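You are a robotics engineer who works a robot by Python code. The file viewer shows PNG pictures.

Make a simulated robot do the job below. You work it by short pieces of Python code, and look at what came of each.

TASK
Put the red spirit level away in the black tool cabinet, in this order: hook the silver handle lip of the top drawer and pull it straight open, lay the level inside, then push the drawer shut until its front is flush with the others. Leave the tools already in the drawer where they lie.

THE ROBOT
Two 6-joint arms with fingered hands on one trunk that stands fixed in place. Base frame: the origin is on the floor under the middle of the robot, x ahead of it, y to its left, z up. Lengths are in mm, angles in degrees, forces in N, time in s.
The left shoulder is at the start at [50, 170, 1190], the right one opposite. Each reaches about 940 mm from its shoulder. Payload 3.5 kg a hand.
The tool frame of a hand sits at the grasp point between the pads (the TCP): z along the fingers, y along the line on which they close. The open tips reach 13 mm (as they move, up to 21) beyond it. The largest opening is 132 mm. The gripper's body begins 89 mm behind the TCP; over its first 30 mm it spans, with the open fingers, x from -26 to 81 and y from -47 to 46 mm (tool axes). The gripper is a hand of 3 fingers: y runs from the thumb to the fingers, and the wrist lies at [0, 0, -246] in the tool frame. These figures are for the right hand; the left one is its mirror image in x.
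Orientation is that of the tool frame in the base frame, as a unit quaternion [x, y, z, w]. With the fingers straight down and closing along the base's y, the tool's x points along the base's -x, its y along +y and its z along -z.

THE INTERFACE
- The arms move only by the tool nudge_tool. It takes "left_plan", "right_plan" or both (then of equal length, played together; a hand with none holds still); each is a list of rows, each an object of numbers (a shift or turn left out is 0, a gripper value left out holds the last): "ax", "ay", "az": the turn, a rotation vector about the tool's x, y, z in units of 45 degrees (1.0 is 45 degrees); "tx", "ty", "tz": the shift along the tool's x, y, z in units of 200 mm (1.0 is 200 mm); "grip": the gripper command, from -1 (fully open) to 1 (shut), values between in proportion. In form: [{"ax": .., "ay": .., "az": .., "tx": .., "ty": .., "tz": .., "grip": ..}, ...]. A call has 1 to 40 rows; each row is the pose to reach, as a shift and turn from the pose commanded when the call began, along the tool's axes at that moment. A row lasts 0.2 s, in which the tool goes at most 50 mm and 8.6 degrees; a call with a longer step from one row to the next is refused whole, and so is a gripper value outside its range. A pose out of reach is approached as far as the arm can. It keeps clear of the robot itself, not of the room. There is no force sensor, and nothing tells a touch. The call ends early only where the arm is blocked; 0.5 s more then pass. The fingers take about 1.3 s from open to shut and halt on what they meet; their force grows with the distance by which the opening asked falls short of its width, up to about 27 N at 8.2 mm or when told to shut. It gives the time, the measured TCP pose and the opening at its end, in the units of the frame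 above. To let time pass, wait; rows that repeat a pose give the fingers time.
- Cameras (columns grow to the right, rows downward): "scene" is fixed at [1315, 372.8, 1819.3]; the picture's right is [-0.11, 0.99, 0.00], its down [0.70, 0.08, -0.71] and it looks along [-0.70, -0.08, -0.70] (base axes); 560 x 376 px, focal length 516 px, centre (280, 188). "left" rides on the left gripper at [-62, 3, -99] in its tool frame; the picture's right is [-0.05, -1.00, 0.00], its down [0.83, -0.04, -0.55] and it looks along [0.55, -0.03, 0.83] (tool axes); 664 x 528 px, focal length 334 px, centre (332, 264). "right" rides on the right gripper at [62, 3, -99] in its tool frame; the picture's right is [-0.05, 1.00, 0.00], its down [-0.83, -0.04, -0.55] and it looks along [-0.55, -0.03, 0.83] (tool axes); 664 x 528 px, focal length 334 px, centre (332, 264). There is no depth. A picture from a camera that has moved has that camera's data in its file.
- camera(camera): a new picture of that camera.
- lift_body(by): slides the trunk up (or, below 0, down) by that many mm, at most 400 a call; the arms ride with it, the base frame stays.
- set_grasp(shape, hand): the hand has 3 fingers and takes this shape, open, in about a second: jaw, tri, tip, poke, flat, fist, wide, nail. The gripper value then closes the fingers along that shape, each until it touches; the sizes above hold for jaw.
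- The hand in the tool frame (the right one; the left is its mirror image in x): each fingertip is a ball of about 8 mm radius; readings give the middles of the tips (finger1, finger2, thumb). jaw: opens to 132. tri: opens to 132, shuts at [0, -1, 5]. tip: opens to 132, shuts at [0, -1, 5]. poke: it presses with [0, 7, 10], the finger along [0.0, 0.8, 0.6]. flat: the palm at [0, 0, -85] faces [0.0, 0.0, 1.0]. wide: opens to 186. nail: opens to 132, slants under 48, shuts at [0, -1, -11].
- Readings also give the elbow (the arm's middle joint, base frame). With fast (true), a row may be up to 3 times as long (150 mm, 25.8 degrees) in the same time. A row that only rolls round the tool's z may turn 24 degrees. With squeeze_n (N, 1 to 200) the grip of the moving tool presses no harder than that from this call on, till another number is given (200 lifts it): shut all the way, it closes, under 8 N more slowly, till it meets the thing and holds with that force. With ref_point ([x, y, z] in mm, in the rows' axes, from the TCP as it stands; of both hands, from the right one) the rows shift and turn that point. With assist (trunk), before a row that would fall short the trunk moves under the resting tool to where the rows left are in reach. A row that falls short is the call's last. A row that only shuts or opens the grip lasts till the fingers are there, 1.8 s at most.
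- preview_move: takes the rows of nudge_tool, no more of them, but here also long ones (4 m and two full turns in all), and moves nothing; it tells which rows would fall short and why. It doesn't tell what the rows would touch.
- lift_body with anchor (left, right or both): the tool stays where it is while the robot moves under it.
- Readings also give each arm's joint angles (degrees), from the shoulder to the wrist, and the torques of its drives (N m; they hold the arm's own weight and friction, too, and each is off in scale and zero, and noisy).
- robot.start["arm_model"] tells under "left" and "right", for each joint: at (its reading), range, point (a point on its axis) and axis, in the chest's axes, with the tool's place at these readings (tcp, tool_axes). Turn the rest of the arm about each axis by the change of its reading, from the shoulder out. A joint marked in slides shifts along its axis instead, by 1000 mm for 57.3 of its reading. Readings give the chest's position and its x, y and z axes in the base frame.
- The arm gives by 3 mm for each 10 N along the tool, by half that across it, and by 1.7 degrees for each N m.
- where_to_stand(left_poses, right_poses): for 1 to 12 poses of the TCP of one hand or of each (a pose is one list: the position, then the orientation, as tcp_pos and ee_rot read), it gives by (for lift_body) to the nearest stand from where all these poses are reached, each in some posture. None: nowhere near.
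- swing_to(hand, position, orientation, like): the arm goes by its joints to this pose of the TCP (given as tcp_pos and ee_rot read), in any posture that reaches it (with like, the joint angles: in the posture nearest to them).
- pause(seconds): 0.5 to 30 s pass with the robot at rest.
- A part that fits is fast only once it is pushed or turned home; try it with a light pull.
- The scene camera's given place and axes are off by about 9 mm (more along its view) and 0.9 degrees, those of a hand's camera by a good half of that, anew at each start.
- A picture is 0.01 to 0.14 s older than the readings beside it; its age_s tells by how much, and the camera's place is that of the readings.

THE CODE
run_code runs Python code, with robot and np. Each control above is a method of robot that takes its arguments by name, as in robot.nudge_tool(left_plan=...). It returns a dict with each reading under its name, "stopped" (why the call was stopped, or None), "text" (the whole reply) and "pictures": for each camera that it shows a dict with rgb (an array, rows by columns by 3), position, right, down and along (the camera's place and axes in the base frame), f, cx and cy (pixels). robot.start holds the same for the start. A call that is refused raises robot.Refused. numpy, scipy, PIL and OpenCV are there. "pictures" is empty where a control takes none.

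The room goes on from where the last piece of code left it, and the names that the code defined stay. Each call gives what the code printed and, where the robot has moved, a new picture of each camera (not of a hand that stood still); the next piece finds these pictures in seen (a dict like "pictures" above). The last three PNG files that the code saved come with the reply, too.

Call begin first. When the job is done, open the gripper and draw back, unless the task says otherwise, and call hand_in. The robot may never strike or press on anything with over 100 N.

Request:
begin()

```text
The code runs in /workdir/runs/start0.
clock: 0.0
left_tcp_pos: [453.3, 456.9, 1155.3]
left_ee_rot: [0.0, 1.0, 0.0, 0.0]
left_width: 132.1
left_shape: jaw
left_fingertips: [[-11.9, 73.5, 4.9], [11.7, 74.3, 5.0], [0.3, -75.3, 3.4]]
left_joint angles: [35.3, 113.2, 0.0, 6.7, 0.0, -113.1, 54.7]
left_joint torques: [0.22, 11.4, -0.53, 9.5, 0.04, 0.01, -0.02]
left_elbow: [374.9, 403.0, 1364.0]
right_tcp_pos: [601.4, 73.6, 1179.3]
right_ee_rot: [0.0, 1.0, 0.0, 0.001]
right_width: 131.8
right_shape: jaw
right_fingertips: [[12.2, 73.9, 5.4], [-12.0, 74.7, 4.6], [-0.3, -75.1, 3.7]]
right_joint angles: [-23.8, 111.5, 0.0, 13.0, 0.0, -111.4, -66.2]
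right_joint torques: [0.85, 19.46, -0.98, 8.56, 0.15, -0.05, 0.25]
right_elbow: [510.4, 32.9, 1390.7]
trunk travel left (down, up): [-675.0, 35.0]
chest position: [0.2, 1.3, 1189.8]
chest axes: [[1.0, 0.0004, -0.0009], [-0.0004, 1.0, -0.0007], [0.0009, 0.0007, 1.0]]
at 0 s; pictures: scene, right, left
```

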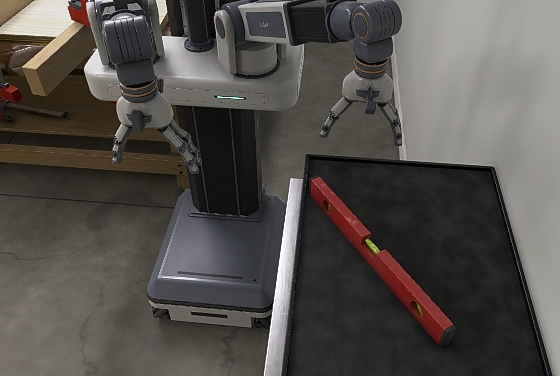

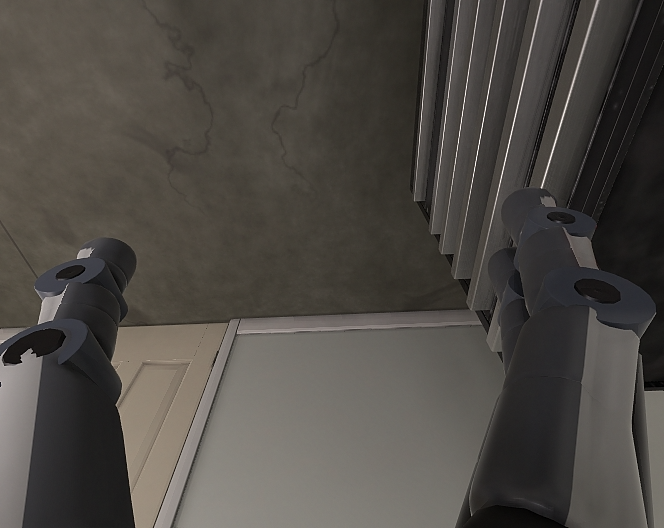

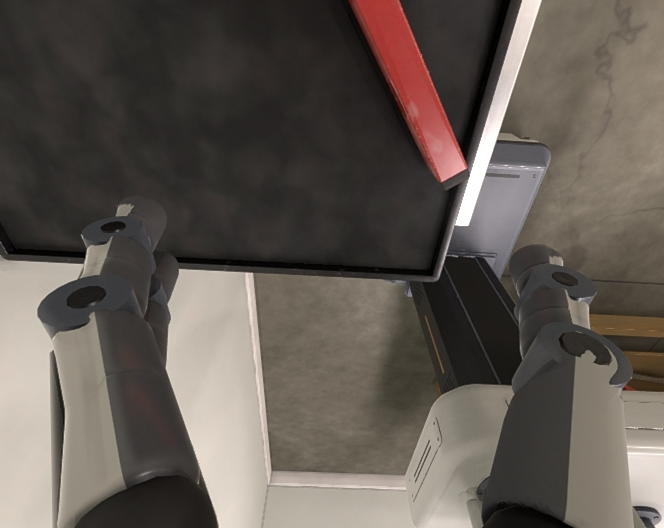

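```python
import json
print(robot.start.keys())
print(robot.start['text'])
print(json.dumps(robot.start['arm_model'],default=str))
for k,p in robot.start['pictures'].items():
    print(k,{a:b for a,b in p.items() if a!='rgb'})
from PIL import Image
Image.fromarray(robot.start['pictures']['scene']['rgb']).resize((1680,1128),Image.LANCZOS).save('s.png')
```

```text
dict_keys(['stopped', 'text', 'clock', 'left_tcp_pos', 'left_ee_rot', 'left_width', 'left_shape', 'left_fingertips', 'left_joint angles', 'left_joint torques', 'left_elbow', 'right_tcp_pos', 'right_ee_rot', 'right_width', 'right_shape', 'right_fingertips', 'right_joint angles', 'right_joint torques', 'right_elbow', 'trunk travel left (down, up)', 'chest position', 'chest axes', 'pictures', 'arm_model'])
clock: 0.0
left_tcp_pos: [453.3, 456.9, 1155.3]
left_ee_rot: [0.0, 1.0, 0.0, 0.0]
left_width: 132.1
left_shape: jaw
left_fingertips: [[-11.9, 73.5, 4.9], [11.7, 74.3, 5.0], [0.3, -75.3, 3.4]]
left_joint angles: [35.3, 113.2, 0.0, 6.7, 0.0, -113.1, 54.7]
left_joint torques: [0.22, 11.4, -0.53, 9.5, 0.04, 0.01, -0.02]
left_elbow: [374.9, 403.0, 1364.0]
right_tcp_pos: [601.4, 73.6, 1179.3]
right_ee_rot: [0.0, 1.0, 0.0, 0.001]
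right_width: 131.8
right_shape: jaw
right_fingertips: [[12.2, 73.9, 5.4], [-12.0, 74.7, 4.6], [-0.3, -75.1, 3.7]]
right_joint angles: [-23.8, 111.5, 0.0, 13.0, 0.0, -111.4, -66.2]
right_joint torques: [0.85, 19.46, -0.98, 8.56, 0.15, -0.05, 0.25]
right_elbow: [510.4, 32.9, 1390.7]
trunk travel left (down, up): [-675.0, 35.0]
chest position: [0.2, 1.3, 1189.8]
chest axes: [[1.0, 0.0004, -0.0009], [-0.0004, 1.0, -0.0007], [0.0009, 0.0007, 1.0]]
{"left": {"at": [35.3, 113.24, 0.0, 6.68, -0.01, -113.14, 54.72], "range": [[-107.0, 107.0], [38.0, 138.0], [0.0, 0.0], [0.0, 16.0], [-164.0, 164.0], [-115.0, 115.0], [-172.0, 172.0]], "point": [[49.1, 169.3, -129.1], [49.0, 169.2, 0.9], [273.8, 328.4, 119.6], [376.2, 400.9, 173.6], [376.2, 400.9, 173.6], [451.2, 453.9, 213.2], [451.3, 454.0, 148.2]], "axis": [[-0.0009, -0.0007, 1.0], [0.5778, -0.8162, 0.0], [0.0, 0.0, 0.0], [0.7496, 0.5307, 0.3956], [-0.7496, -0.5307, -0.3956], [0.5779, -0.8161, -0.0001], [-0.0022, -0.0017, 1.0]], "slides": [false, false, false, true, false, false, false], "tcp": [451.7, 454.4, -33.2], "tool_axes": [[-1.0, -0.0004, -0.0022], [-0.0004, 1.0, 0.0017], [0.0022, 0.0017, -1.0]]}, "right": {"at": [-23.8, 111.48, 0.0, 12.99, 0.01, -111.44, -66.18], "range": [[-107.0, 107.0], [38.0, 138.0], [0.0, 0.0], [0.0, 16.0], [-164.0, 164.0], [-115.0, 115.0], [-172.0, 172.0]], "point": [[49.1, -170.7, -129.3], [49.0, -170.8, 0.7], [304.3, -58.2, 110.8], [514.2, 34.3, 201.4], [514.2, 34.3, 201.4], [599.3, 71.8, 238.1], [599.4, 71.9, 173.1]], "axis": [[0.0009, 0.0007, -1.0], [0.4035, -0.915, -0.0003], [0.0, 0.0, 0.0], [0.8511, 0.3752, 0.3671], [0.8511, 0.3752, 0.3671], [0.4035, -0.915, -0.0004], [0.0014, 0.0011, -1.0]], "slides": [false, false, false, true, false, false, false], "tcp": [599.7, 72.1, -8.3], "tool_axes":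 [[-1.0, 0.0004, -0.0014], [0.0004, 1.0, 0.0011], [0.0014, 0.0011, -1.0]]}}
scene {'position': array([1315. ,  372.8, 1819.3]), 'right': array([-0.1131,  0.9936,  0.    ]), 'down': array([ 0.7003,  0.0797, -0.7094]), 'along': array([-0.7049, -0.0802, -0.7048]), 'f': 516.5, 'cx': 280.0, 'cy': 188.0, 'age_s': 0.063}
right {'position': array([ 539.9,   75.8, 1277.2]), 'right': array([ 5.210e-02,  9.987e-01, -2.000e-04]), 'down': array([ 0.8313, -0.0432,  0.5541]), 'along': array([ 0.5534, -0.0289, -0.8324]), 'f': 334.4, 'cx': 332.0, 'cy': 264.0, 'age_s': 0.04}
left {'position': array([ 515.2,  459.7, 1252.9]), 'right': array([ 0.0525, -0.9986, -0.0013]), 'down': array([-0.8299, -0.0443,  0.5562]), 'along': array([-0.5555, -0.028 , -0.8311]), 'f': 334.4, 'cx': 332.0, 'cy': 264.0, 'age_s': 0.034}
at 0 s; pictures: s.png
```

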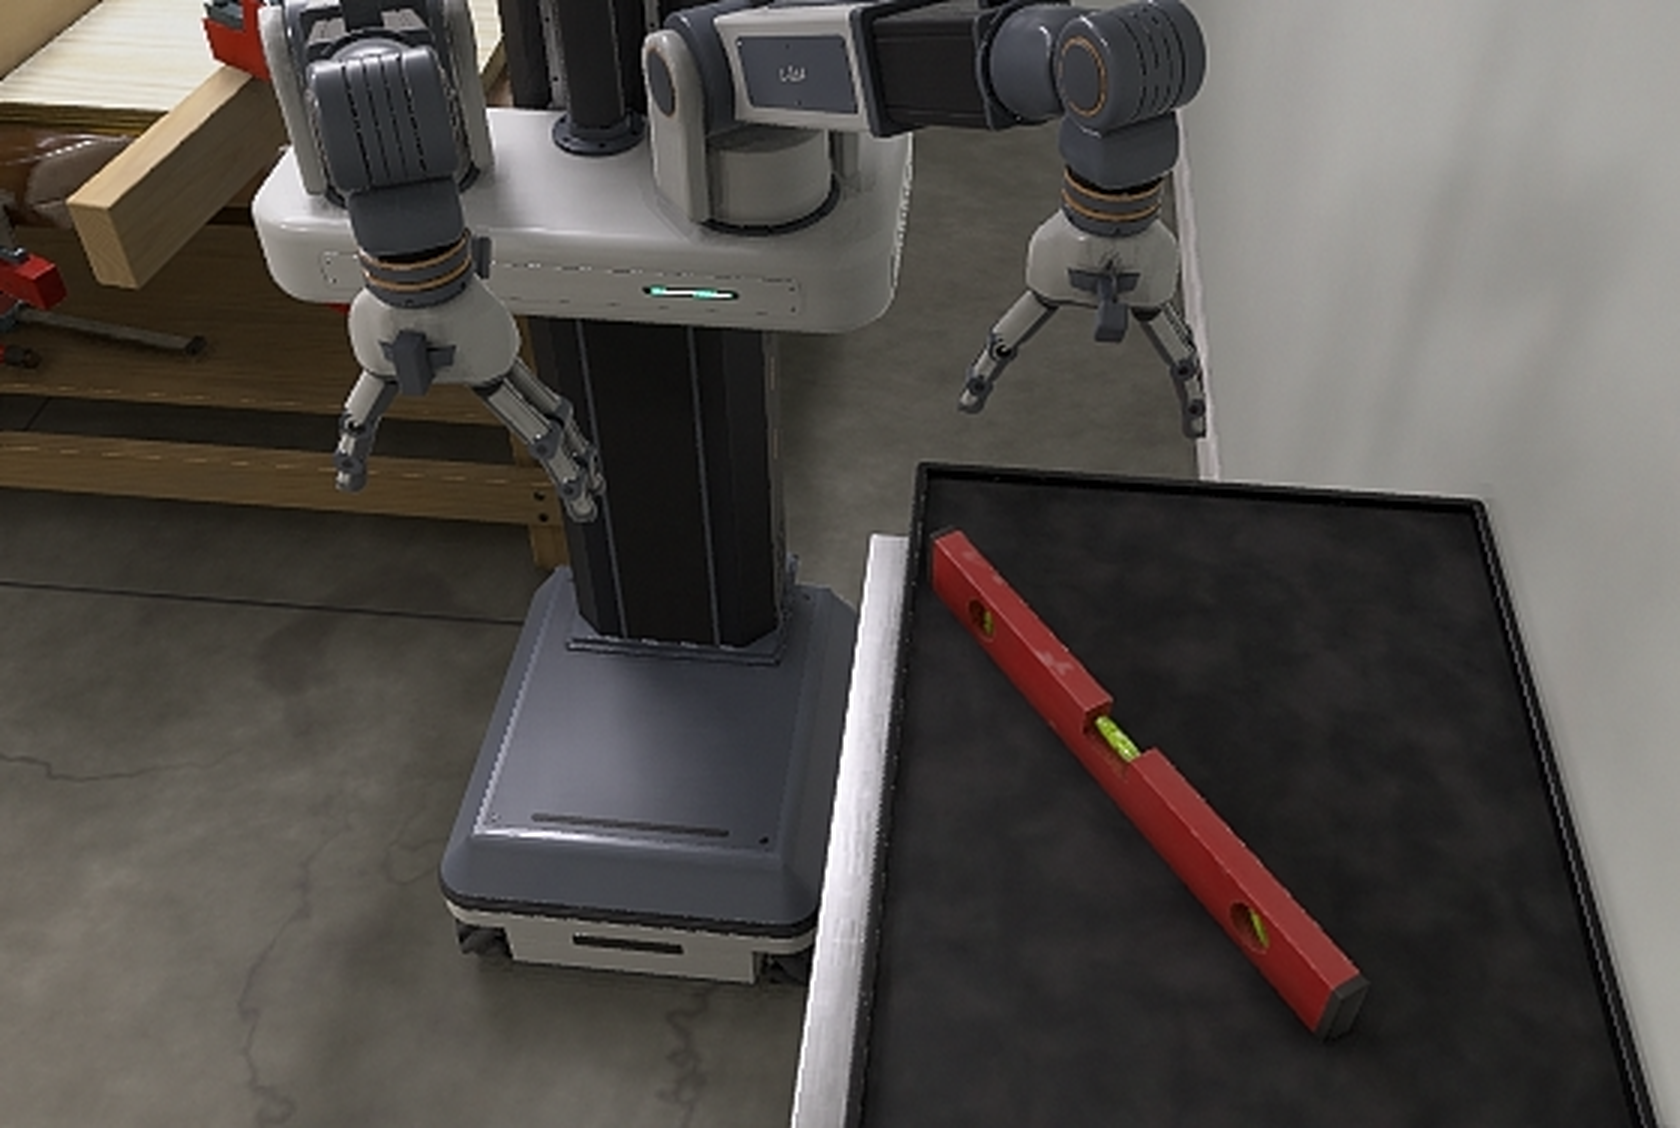

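```python
from scipy.spatial.transform import Rotation as Rot, Slerp
import cv2
np.set_printoptions(precision=1,suppress=True)
def ray(p,u,v):
    d=np.array(p['along'])+np.array(p['right'])*(u-p['cx'])/p['f']+np.array(p['down'])*(v-p['cy'])/p['f']
    return np.array(p['position'],float),d/np.linalg.norm(d)
def tri(*obs):
    A=np.zeros((3,3));b=np.zeros(3);rs=[]
    for p,u,v in obs:
        o,d=ray(p,u,v);M=np.eye(3)-np.outer(d,d);A+=M;b+=M@o;rs.append((o,M))
    x=np.linalg.solve(A,b)
    return x,np.array([np.linalg.norm(M@(x-o)) for o,M in rs])
def onp(p,u,v,val,ax=2):
    o,d=ray(p,u,v);return o+d*(val-o[ax])/d[ax]
def proj(p,X):
    r=np.array(X,float)-p['position'];z=r@p['along']
    return np.array([p['cx']+p['f']*(r@p['right'])/z,p['cy']+p['f']*(r@p['down'])/z])
def crop(p,x0,y0,x1,y1,s=4,name='c.png',gain=1.0,step=20):
    im=np.clip(((p['rgb'][y0:y1,x0:x1]/255.)**(1/gain))*255,0,255).astype(np.uint8)
    im=cv2.resize(im,None,fx=s,fy=s,interpolation=cv2.INTER_CUBIC)
    for x in range((x0//step+1)*step,x1,step):
        cv2.line(im,(int((x-x0)*s),0),(int((x-x0)*s),8),(255,255,0),1);cv2.putText(im,str(x),(int((x-x0)*s)-12,20),0,0.4,(255,255,0),1)
    for y in range((y0//step+1)*step,y1,step):
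        cv2.line(im,(0,int((y-y0)*s)),(8,int((y-y0)*s)),(255,255,0),1);cv2.putText(im,str(y),(10,int((y-y0)*s)+4),0,0.4,(255,255,0),1)
    Image.fromarray(im).save(name)
P0=robot.start['pictures'];S0,L0,R0=P0['scene'],P0['left'],P0['right']
print('corner',tri((S0,307,154.7),(L0,438,281)))
print('corner back',tri((S0,494.3,166.7),(L0,3,259)))
print('level top end a',tri((S0,311,180.3),(L0,467,169)))
print('level top end b',tri((S0,320.5,177.3),(L0,442,181)))
print('lip end',tri((S0,290.7,178.3),(L0,469,226)))
crop(L0,380,100,560,300,5,'a.png',1.5)
crop(R0,390,0,664,370,3,'b.png',1.5)
```

```text
corner (array([285.6, 324.2, 928. ]), array([5.6, 5.6]))
corner back (array([305.5, 798.5, 951. ]), array([4.2, 4.2]))
level top end a (array([432.3, 344.1, 973.1]), array([2.8, 2.8]))
level top end b (array([422.6, 364.9, 976.7]), array([3.8, 3.8]))
lip end (array([338.7, 287.1, 886.8]), array([4.5, 4.5]))
at 0 s; pictures: a.png, b.png
```

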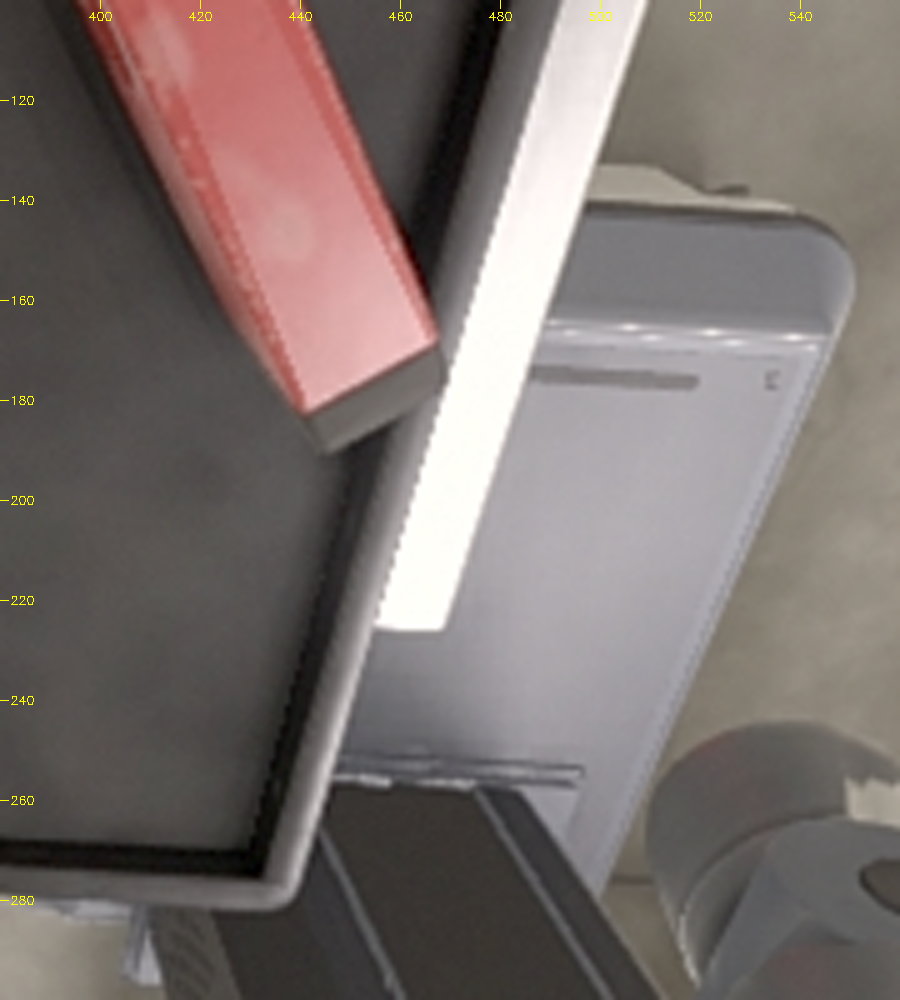

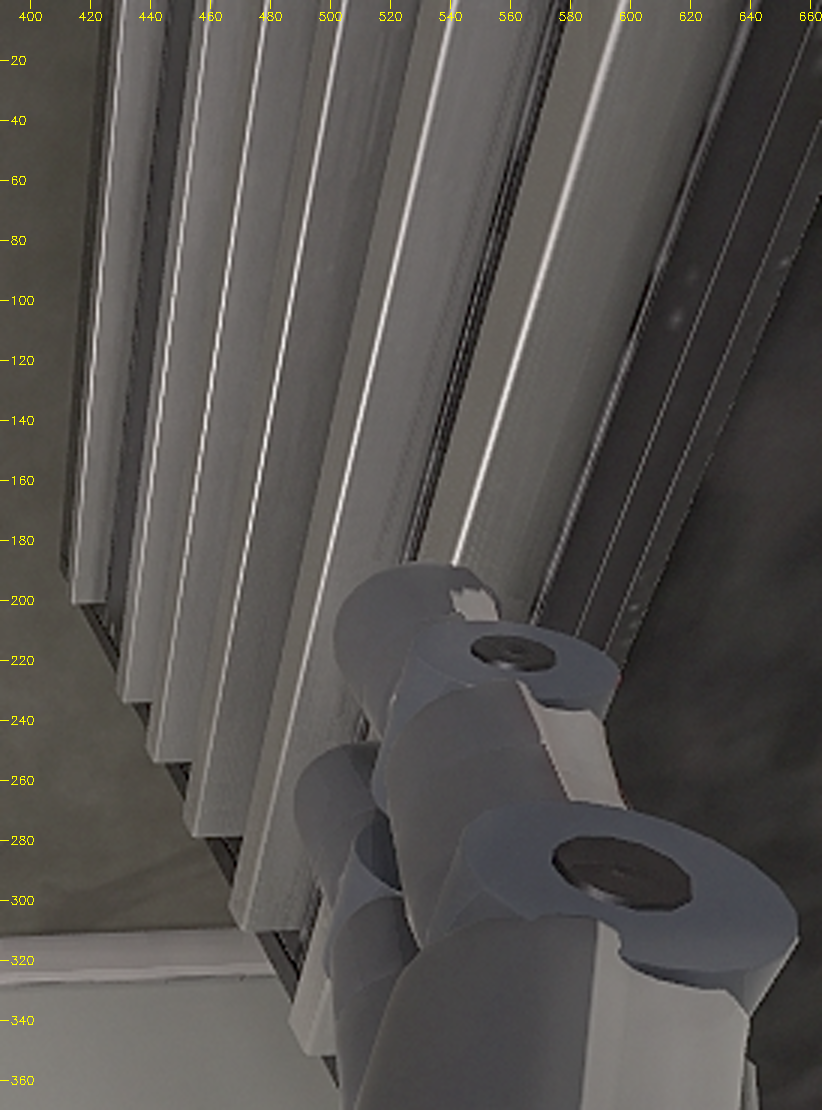

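```python
last=robot.start
def upd(r):
    global last
    last=r
    return r
def pose(h):
    return np.array(last[h+'_tcp_pos'],float),Rot.from_quat(last[h+'_ee_rot'])
cmd={h:pose(h) for h in('left','right')}
def mkrows(h,wps,step=30,astep=6,grip=None,start=None):
    p0,R0_=start or cmd[h];rows=[];pp,Rp=p0,R0_
    for p,R in wps:
        p=np.array(p,float);R=Rp if R is None else R
        n=max(1,int(np.ceil(max(np.linalg.norm(p-pp)/step,np.degrees((Rp.inv()*R).magnitude())/astep))))
        rv=(Rp.inv()*R).as_rotvec()
        for i in range(1,n+1):
            pi=pp+(p-pp)*i/n;Ri=Rp*Rot.from_rotvec(rv*i/n)
            rows.append((pi,Ri))
        pp,Rp=p,R
    return rows
def torows(h,ps,grip=None):
    p0,R0_=cmd[h];out=[]
    for pi,Ri in ps:
        t=R0_.inv().apply(pi-p0)/200;a=np.degrees((R0_.inv()*Ri).as_rotvec())/45
        d=dict(tx=t[0],ty=t[1],tz=t[2],ax=a[0],ay=a[1],az=a[2])
        if grip is not None:d['grip']=grip
        out.append({k:float(v) for k,v in d.items()})
    return out
def rep(h):
    p,R=pose(h)
    print(h,'t',last['clock'],'pos',p,'err',p-cmd[h][0],'rerr',np.degrees((R*cmd[h][1].inv()).as_rotvec()),'w',last[h+'_width'],'\n  q',last[h+'_joint angles'],'tq',last[h+'_joint torques'],'chest',last['chest position'],'stopped',last['stopped'])
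def go(h,wps,step=30,astep=6,grip=None,quiet=False,**kw):
    ps=mkrows(h,wps,step,astep)
    for i in range(0,len(ps),40):
        c=ps[i:i+40]
        r=upd(robot.nudge_tool(**{h+'_plan':torows(h,c,grip)},**kw))
        cmd[h]=c[-1]
        if r['stopped']:
            print('STOPPED',r['text']);rep(h);cmd[h]=pose(h);return r
    if not quiet:rep(h)
    return r
def prev(h,wps):
    ps=mkrows(h,wps,100,20)
    r=robot.preview_move(**{h+'_plan':torows(h,ps)});print(r['text']);return r
def grip(h,g,n=1,**kw):
    r=upd(robot.nudge_tool(**{h+'_plan':[{'grip':g}]*n},**kw));rep(h);print('  tips',last[h+'_fingertips']);return r
def Rx(a):return Rot.from_euler('x',a,degrees=True)
def Ry(a):return Rot.from_euler('y',a,degrees=True)
def Rz(a):return Rot.from_euler('z',a,degrees=True)
DOWN=Rot.from_quat([0,1,0,0])
def cam(c):
    return robot.camera(camera=c)['pictures'][c]
prev('right',[([600,80,1000],Rx(60)*DOWN),([600,120,880],Rx(90)*DOWN)])
```

```text
every row is in reach
right fingertips at the last pose, as now bent (base frame): [[587.0, 124.0, 955.0], [611.0, 124.0, 955.0], [599.0, 123.0, 806.0]]
at 0 s; pictures: scene
```

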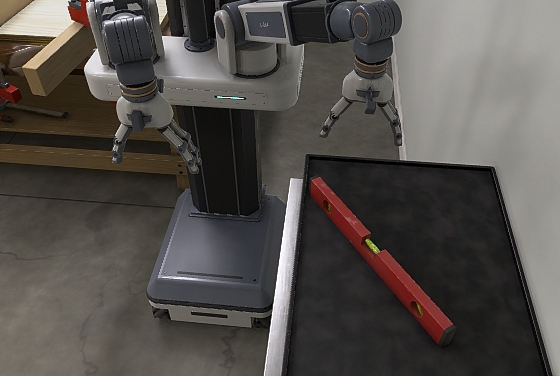

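```python
r=go('right',[([600,80,1000],Rx(60)*DOWN),([600,120,880],Rx(90)*DOWN)])
R1=r['pictures']['right'];S1=r['pictures'].get('scene')
print(r['pictures'].keys())
```

```text
right t 4.7 pos [598.9 118.3 881.3] err [-1.1 -1.7  1.3] rerr [0. 0. 0.] w 131.8 
  q [-4.4, 60.9, 0.0, 12.0, 92.2, -86.1, -119.2] tq [0.5, 17.45, -0.44, -8.01, 0.72, -0.55, 0.23] chest [0.2, 1.1, 1189.8] stopped None
Traceback (most recent call last):
  File "code4", line 2, in <module>
    R1=r['pictures']['right'];S1=r['pictures'].get('scene')
       ~~~~~~~~~~~~~^^^^^^^^^
KeyError: 'right'
at 5 s; pictures: scene, right
```

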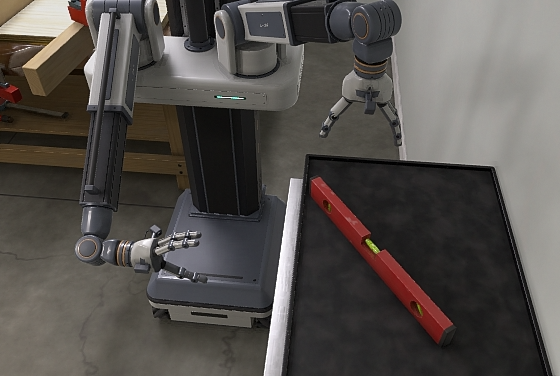

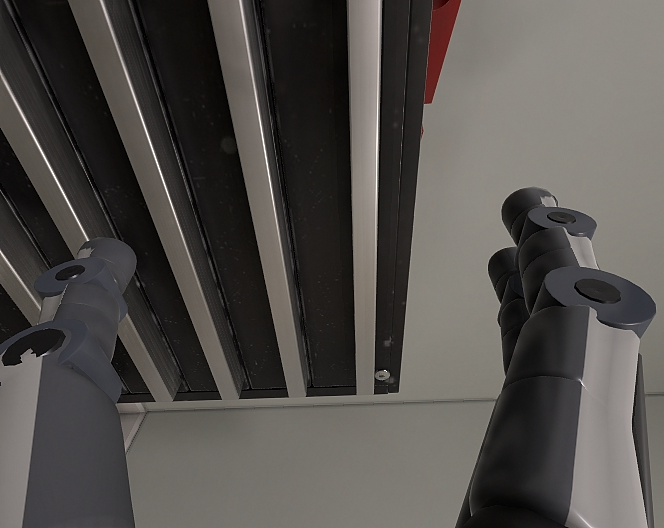

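```python
R1=seen['right'];S1=seen['scene']
print({a:b for a,b in R1.items() if a!='rgb'})
crop(R1,150,300,430,430,5,'a.png',1.6)
crop(R1,190,0,470,140,5,'b.png',1.6)
crop(R0,440,260,530,370,8,'c.png',1.6,step=10)
```

```text
{'position': array([537.1,  19.4, 885.2]), 'right': array([0.1, 0. , 1. ]), 'down': array([ 0.8, -0.6, -0. ]), 'along': array([ 0.6,  0.8, -0. ]), 'f': 334.4, 'cx': 332.0, 'cy': 264.0, 'age_s': 0.04}
at 5 s; pictures: a.png, b.png, c.png
```

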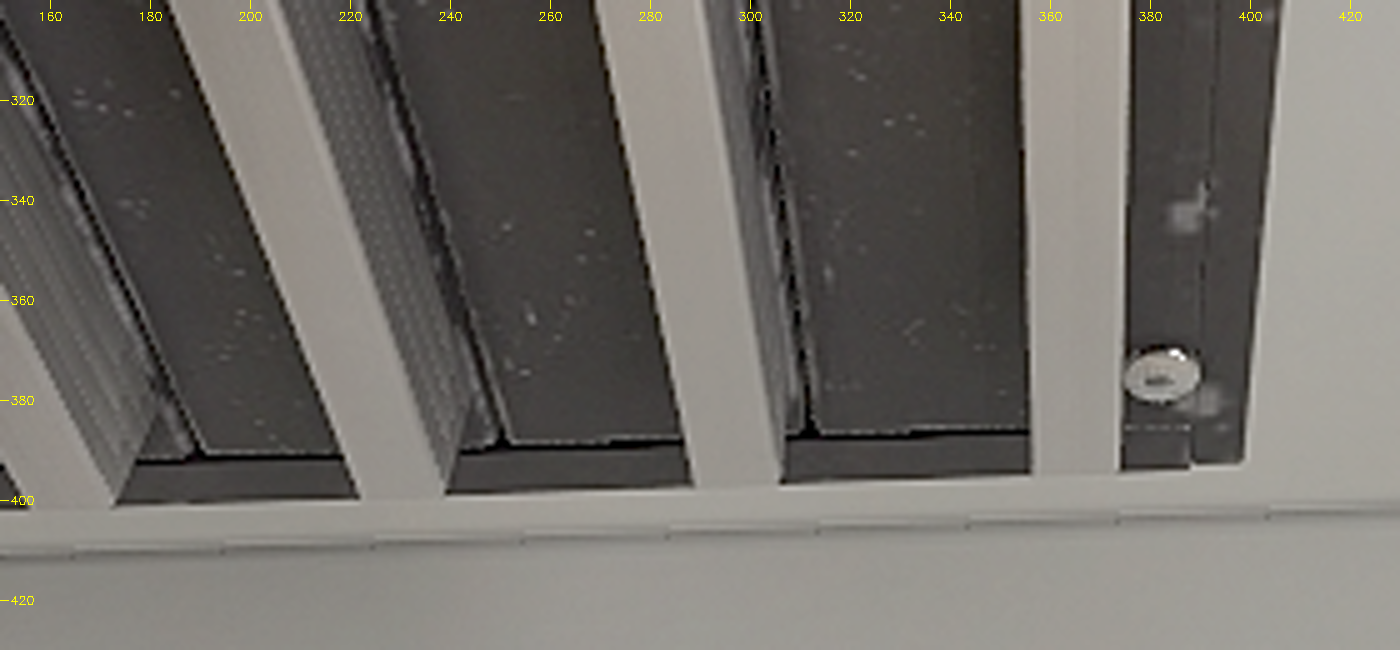

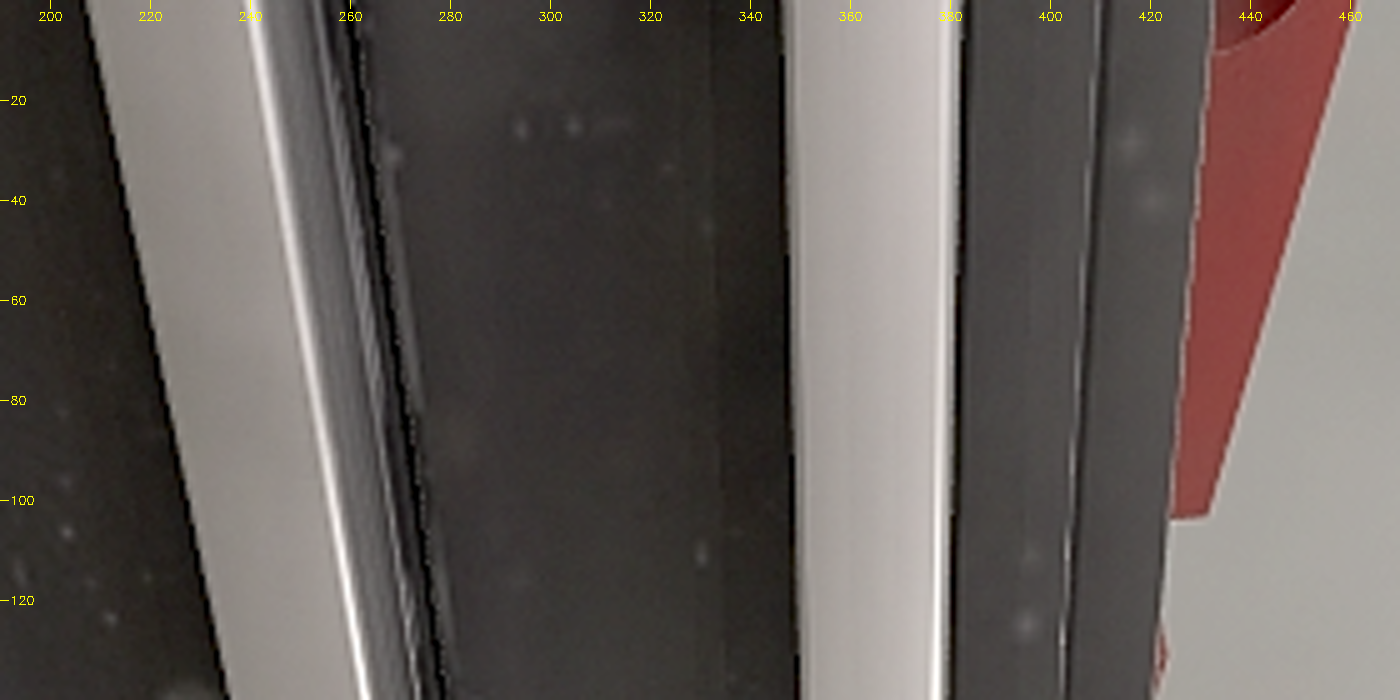

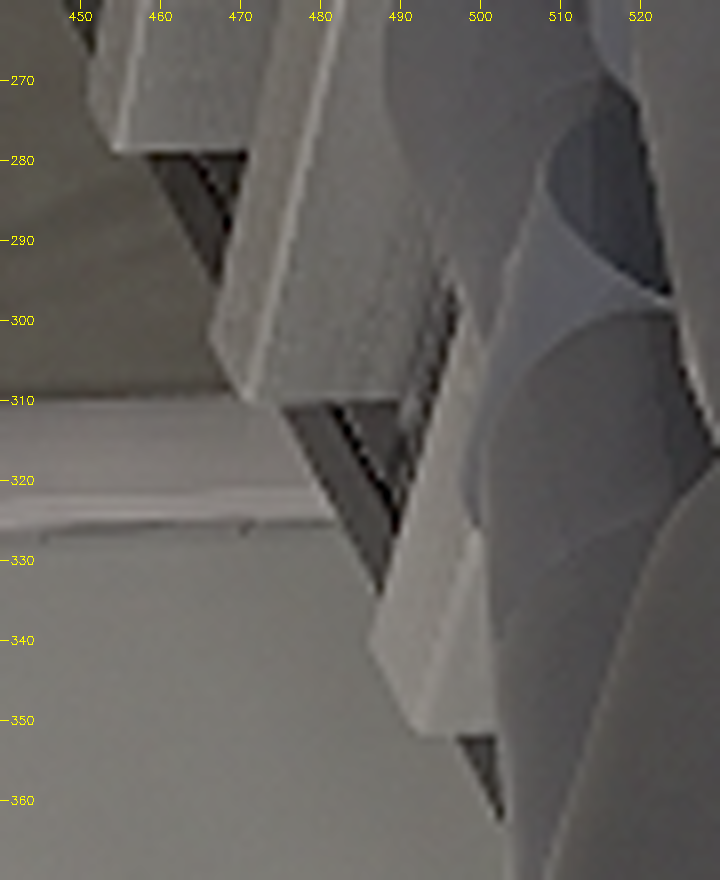

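```python
def plane(p,a,b):
    o,d1=ray(p,*a);_,d2=ray(p,*b);n=np.cross(d1,d2);n/=np.linalg.norm(n);return n,n@o
def linex(pls,xs=(350,650,950)):
    out=[]
    for x in xs:
        A=np.array([n[1:] for n,c in pls]);b=np.array([c-n[0]*x for n,c in pls])
        s=np.linalg.lstsq(A,b,rcond=None)[0];out.append([x,*s])
    return np.array(out)
print('lip1 top front',linex([plane(R0,(597,0),(493,351)),plane(R1,(380,0),(373,394))]))
print('lip1 bot front',linex([plane(R0,(575,0),(486,340)),plane(R1,(346.5,0),(356.3,394))]))
print('lip2 top front',linex([plane(R0,(540.5,0),(471,310)),plane(R1,(240.5,0),(305,396))]))
print('far end lip1',tri((R0,493,352),(R1,373.5,396)))
print('far end lip2',tri((R0,471,310),(R1,305.5,398)))
print('far end lip2 back',tri((R0,490,310),(R1,308,384)))
print('far end lip3',tri((R0,454.5,279),(R1,238,400)))
print('lip3 back',tri((R0,471,279),(R1,244.5,384)))
```

```text
lip1 top front [[350.  299.8 917.2]
 [650.  302.  918.8]
 [950.  304.3 920.3]]
lip1 bot front [[350.  292.6 895.1]
 [650.  297.5 896.1]
 [950.  302.3 897.2]]
lip2 top front [[350.  297.4 826.1]
 [650.  299.9 826.3]
 [950.  302.5 826.4]]
far end lip1 (array([952.3, 304.9, 921.4]), array([1., 1.]))
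far end lip2 (array([950. , 303.3, 826.4]), array([1.2, 1.2]))
far end lip2 back (array([953.6, 333.7, 827.3]), array([2.7, 2.7]))
far end lip3 (array([951.1, 303.7, 731. ]), array([1.7, 1.7]))
lip3 back (array([953. , 334.3, 732.9]), array([0.6, 0.6]))
at 5 s; pictures: none, as the robot has not moved
```

```python
r=go('right',[([600,230,780],None)])
R2=cam('right')
crop(R2,380,0,664,300,4,'a.png',1.8)
```

```text
right t 6.5 pos [597.4 227.  785.5] err [-2.6 -3.   5.5] rerr [0. 0. 0.] w 131.8 
  q [-15.4, 54.5, 0.0, 15.8, 99.1, -77.5, -126.5] tq [0.84, 17.44, -0.18, -10.54, 0.62, -0.81, 0.23] chest [0.2, 1.2, 1189.7] stopped None
at 7 s; pictures: scene, right, a.png
```

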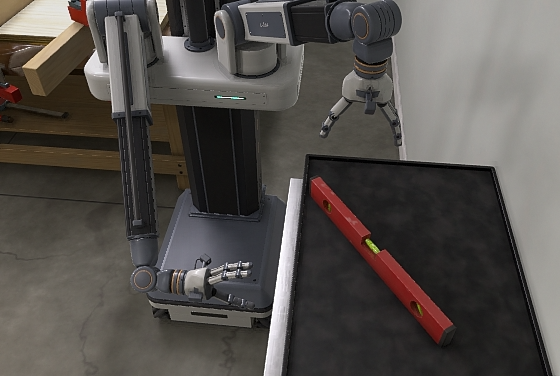

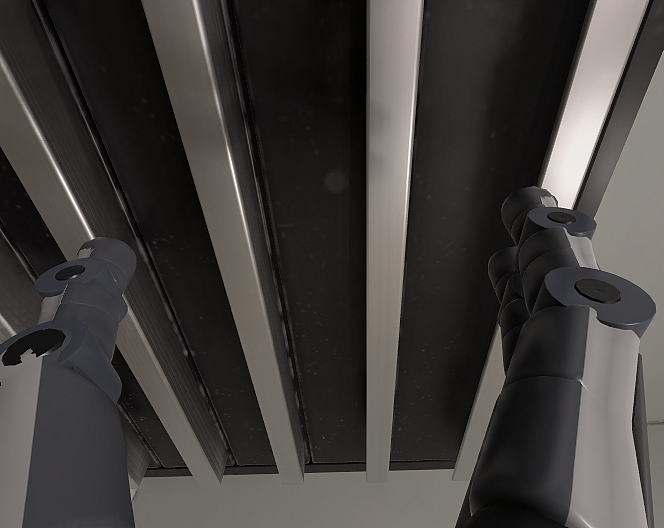

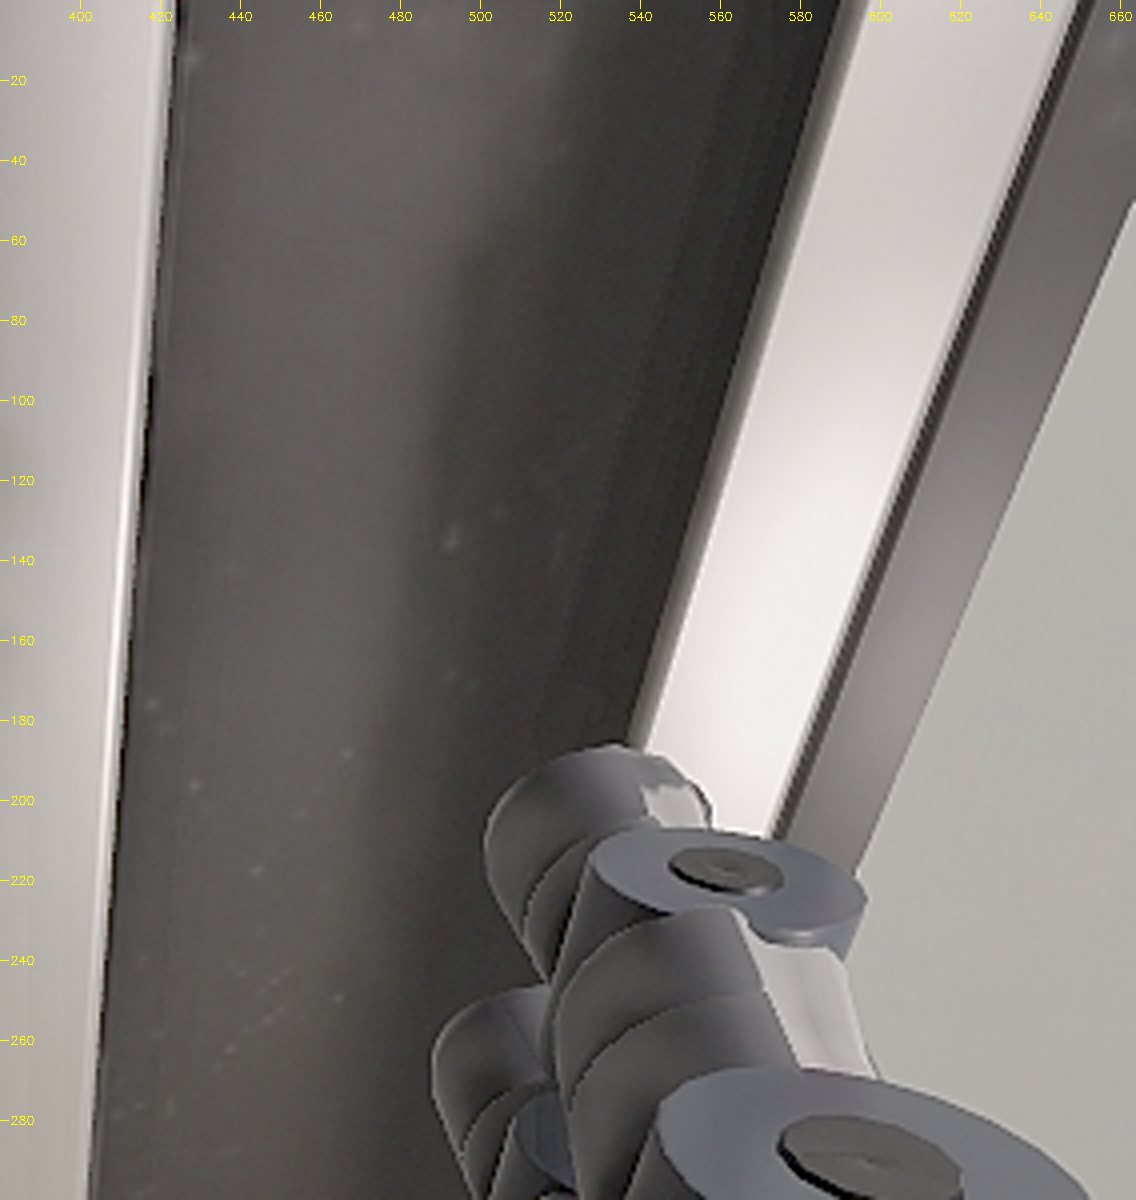

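```python
r=go('right',[([600,100,900],None)])
r=upd(robot.set_grasp(shape='poke',hand='right'));print(r['text'])
a=cam('scene');crop(a,80,200,280,320,6,'a.png',1.3)
```

```text
right t 8.4 pos [597.   95.4 902.3] err [-3.  -4.6  2.3] rerr [0. 0. 0.] w 131.8 
  q [-1.9, 62.4, 0.0, 11.3, 90.9, -88.3, -117.6] tq [-0.02, 16.31, -0.72, -7.88, 0.84, -0.66, 0.21] chest [0.2, 1.0, 1189.7] stopped None
clock: 10.0
left_tcp_pos: [454.0, 454.6, 1153.5]
left_ee_rot: [0.0, 1.0, 0.0, 0.0]
left_width: 132.1
left_shape: jaw
left_fingertips: [[-11.9, 73.5, 4.9], [11.7, 74.3, 5.0], [0.3, -75.3, 3.4]]
left_joint angles: [35.3, 113.2, 0.0, 6.7, 0.0, -113.2, 54.8]
left_joint torques: [0.31, 11.26, -0.62, 9.46, 0.0, 0.02, 0.0]
left_elbow: [378.8, 403.5, 1361.6]
right_tcp_pos: [597.0, 95.6, 902.1]
right_ee_rot: [0.0, 0.707, 0.707, 0.0]
right_width: 0.0
right_shape: poke
right_fingertips: [[12.3, 15.1, -17.8], [-12.1, 15.6, -18.4], [0.1, 25.9, -13.3]]
right_joint angles: [-1.9, 62.3, 0.0, 11.3, 90.9, -88.3, -117.6]
right_joint torques: [0.24, 17.17, -0.09, -8.23, 0.64, -0.56, 0.24]
right_elbow: [507.1, -153.9, 947.3]
trunk travel left (down, up): [-675.0, 35.0]
chest position: [0.2, 1.0, 1189.8]
chest axes: [[1.0, 0.0, -0.0009], [0.0, 1.0, -0.0004], [0.0009, 0.0004, 1.0]]
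at 10 s; pictures: scene, right, a.png
```

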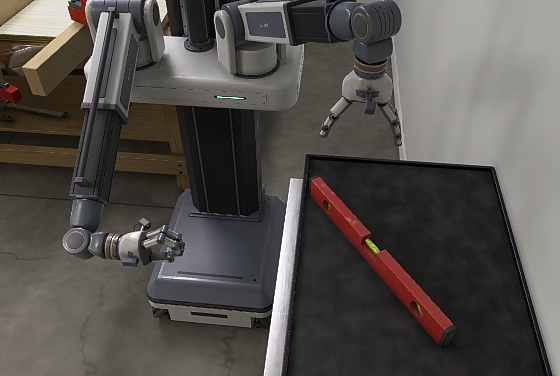

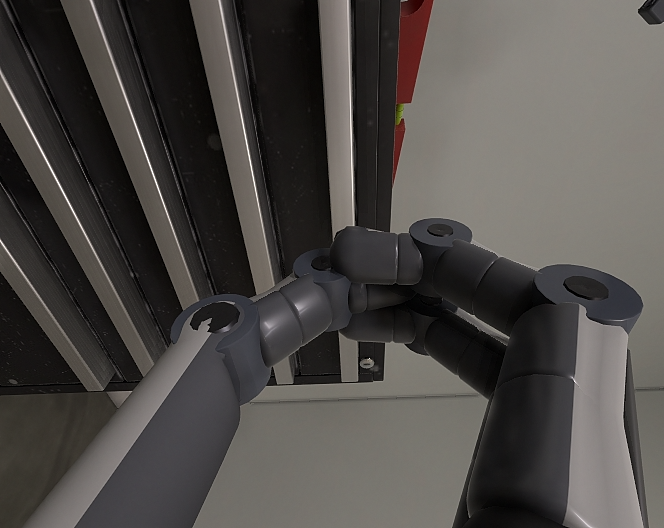

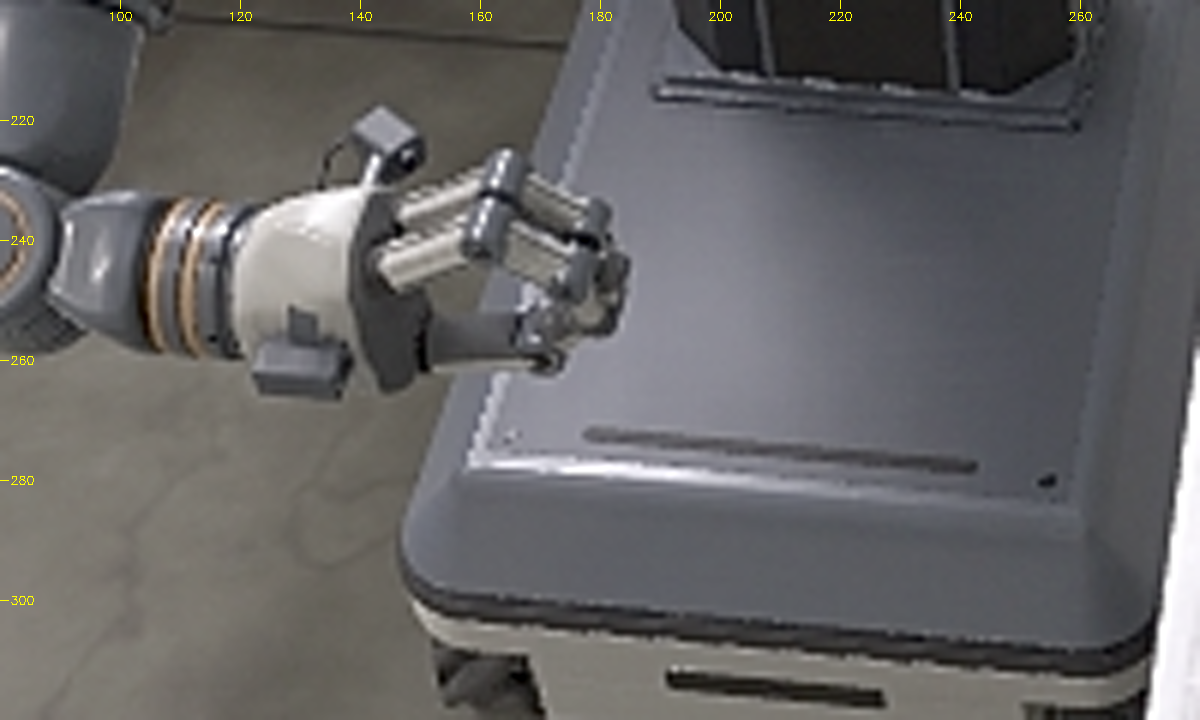

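```python
r=upd(robot.pause(seconds=1.5));print(r['right_fingertips'],r['right_width'])
cmd['right']=(pose('right')[0],Rx(90)*DOWN)
ims=[cam('right')['rgb']]
for g in(-1,):
    grip('right',g);ims.append(cam('right')['rgb'])
r=upd(robot.set_grasp(shape='nail',hand='right'));print(r['right_fingertips'],r['right_width'])
for g in(-1,0,0.4,0.7):
    grip('right',g);ims.append(cam('right')['rgb'])
Image.fromarray(np.vstack([np.hstack(ims[:3]),np.hstack(ims[3:6])])).save('a.png')
```

```text
[[12.5, 15.1, -19.9], [-11.8, 15.8, -20.6], [0.8, 26.7, -17.3]] 0.0
right t 11.7 pos [597.   95.7 902.1] err [0. 0. 0.] rerr [0. 0. 0.] w 0.0 
  q [-2.0, 62.4, 0.0, 11.3, 90.9, -88.3, -117.6] tq [0.49, 17.29, -0.37, -8.26, 0.68, -0.49, 0.29] chest [0.2, 1.0, 1189.7] stopped None
  tips [[12.5, 15.1, -19.9], [-11.8, 15.8, -20.6], [0.8, 26.7, -17.3]]
[[11.8, 72.2, 5.8], [-12.3, 72.1, 6.1], [-0.1, -71.6, 5.2]] 131.7
right t 13.0 pos [597.   95.7 902.1] err [0. 0. 0.] rerr [0. 0. 0.] w 131.8 
  q [-2.0, 62.4, 0.0, 11.3, 90.9, -88.3, -117.6] tq [0.17, 16.97, -0.46, -7.96, 0.71, -0.57, 0.15] chest [0.2, 1.0, 1189.7] stopped None
  tips [[12.3, 73.8, 5.0], [-11.7, 73.8, 5.0], [0.6, -75.3, 3.9]]
right t 15.0 pos [597.   95.7 902.1] err [0. 0. 0.] rerr [0. 0. 0.] w 66.3 
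  q [-2.0, 62.4, 0.0, 11.3, 90.9, -88.3, -117.6] tq [0.7, 17.37, -0.58, -7.98, 0.74, -0.58, 0.23] chest [0.2, 1.0, 1189.7] stopped None
  tips [[11.8, 37.1, 1.1], [-12.8, 36.0, 1.7], [0.0, -36.3, 1.1]]
right t 16.4 pos [597.   95.7 902.1] err [0. 0. 0.] rerr [0. 0. 0.] w 38.6 
  q [-2.0, 62.4, 0.0, 11.3, 90.9, -88.3, -117.6] tq [0.83, 17.63, -0.44, -7.91, 0.68, -0.61, 0.26] chest [0.2, 1.0, 1189.7] stopped None
  tips [[12.4, 27.0, -11.0], [-11.6, 27.0, -11.0], [0.1, -28.9, -11.2]]
right t 18.0 pos [597.   95.7 902.1] err [0. 0. 0.] rerr [0. 0. 0.] w 19.3 
  q [-2.0, 62.4, 0.0, 11.3, 90.9, -88.3, -117.6] tq [-0.01, 16.99, -0.57, -7.6, 0.72, -0.64, 0.26] chest [0.2, 1.0, 1189.7] stopped None
  tips [[12.1, 18.0, -11.2], [-11.9, 17.9, -11.7], [0.3, -19.4, -12.5]]
at 18 s; pictures: scene, right, a.png
```

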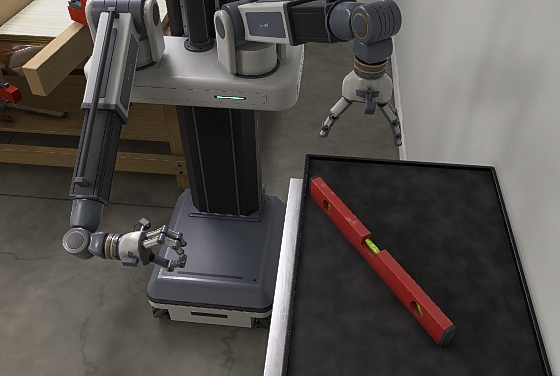

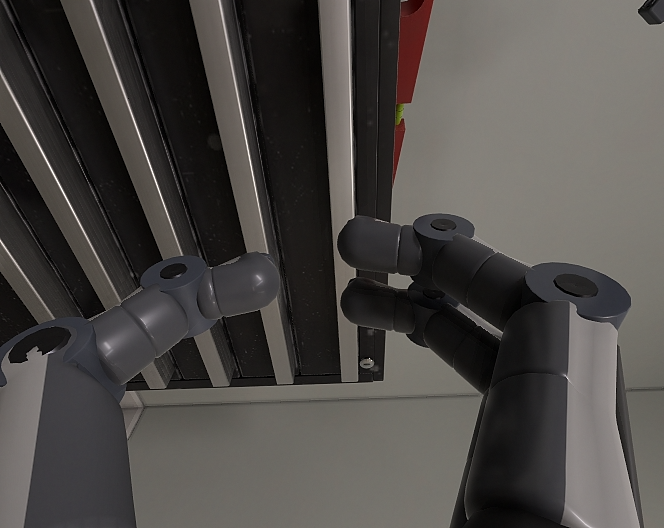

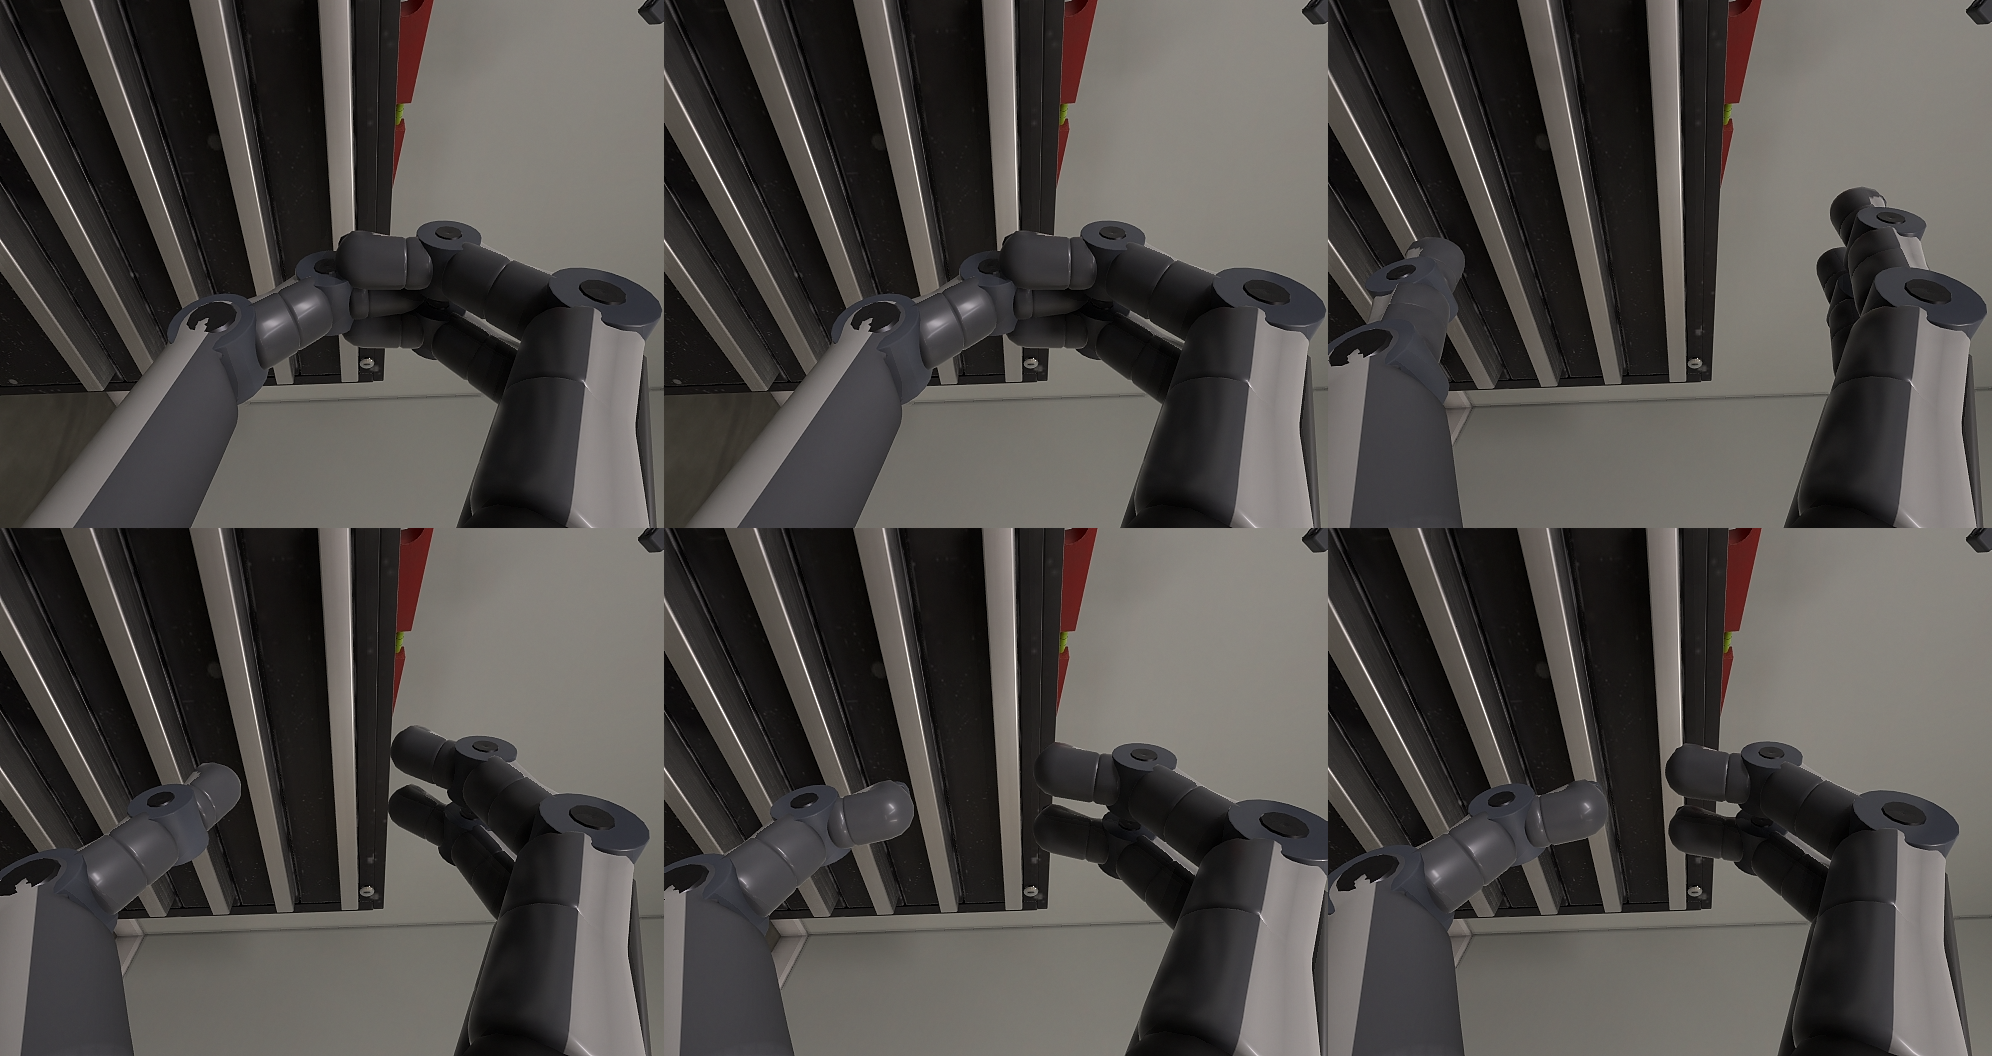

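```python
grip('right',0.35)
r=upd(robot.lift_body(by=-80))
cmd['right']=pose('right');cmd['left']=pose('left');rep('right');rep('left')
H0=Rx(90)*DOWN
HK=H0*Rz(180)
for s in(1,-1):
    print(s);prev('right',[([640,130,900],H0*Rz(s*90)),([650,150,910],HK)])
```

```text
right t 19.0 pos [597.   95.7 902.1] err [0. 0. 0.] rerr [0. 0. 0.] w 41.6 
  q [-2.0, 62.4, 0.0, 11.3, 90.9, -88.3, -117.6] tq [0.64, 17.46, -0.74, -8.14, 0.66, -0.57, 0.25] chest [0.2, 1.0, 1189.7] stopped None
  tips [[12.1, 30.2, -10.5], [-12.0, 30.2, -10.8], [0.5, -29.6, -11.9]]
right t 20.5 pos [597.9  95.  822.8] err [0. 0. 0.] rerr [0. 0. 0.] w 42.2 
  q [-2.0, 62.5, 0.0, 11.3, 90.9, -88.2, -117.5] tq [0.43, 16.63, -0.56, -8.02, 0.75, -0.56, 0.17] chest [1.0, -0.1, 1108.8] stopped None
left t 20.5 pos [ 453.7  455.2 1074.2] err [0. 0. 0.] rerr [0. 0. 0.] w 132.1 
  q [35.3, 113.3, 0.0, 6.7, 0.0, -113.3, 54.7] tq [0.11, 11.05, -0.64, 9.4, 0.01, 0.12, -0.01] chest [1.0, -0.1, 1108.8] stopped None
1
right hand would fall short: row 10 (row 10: joint 6 at its end (1 is at the shoulder); short by 1.0 mm and 116.0 degrees; another posture of the arm reaches the last pose; with assist the robot looks for a place from which the rows are in reach)
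right fingertips at the last pose, as now bent (base frame): [[661.0, 140.0, 879.0], [637.0, 140.0, 879.0], [650.0, 139.0, 939.0]]
-1
right hand would fall short: row 4, 5, 6, 7, 8, 9, 10 (row 4: joint 6 at its end (1 is at the shoulder); short by 10.0 mm and 11.0 degrees; another posture of the arm reaches the last pose; with assist the robot looks for a place from which the rows are in reach)
right fingertips at the last pose, as now bent (base frame): [[661.0, 140.0, 879.0], [637.0, 140.0, 879.0], [650.0, 139.0, 939.0]]
at 21 s; pictures: scene, right, left
```

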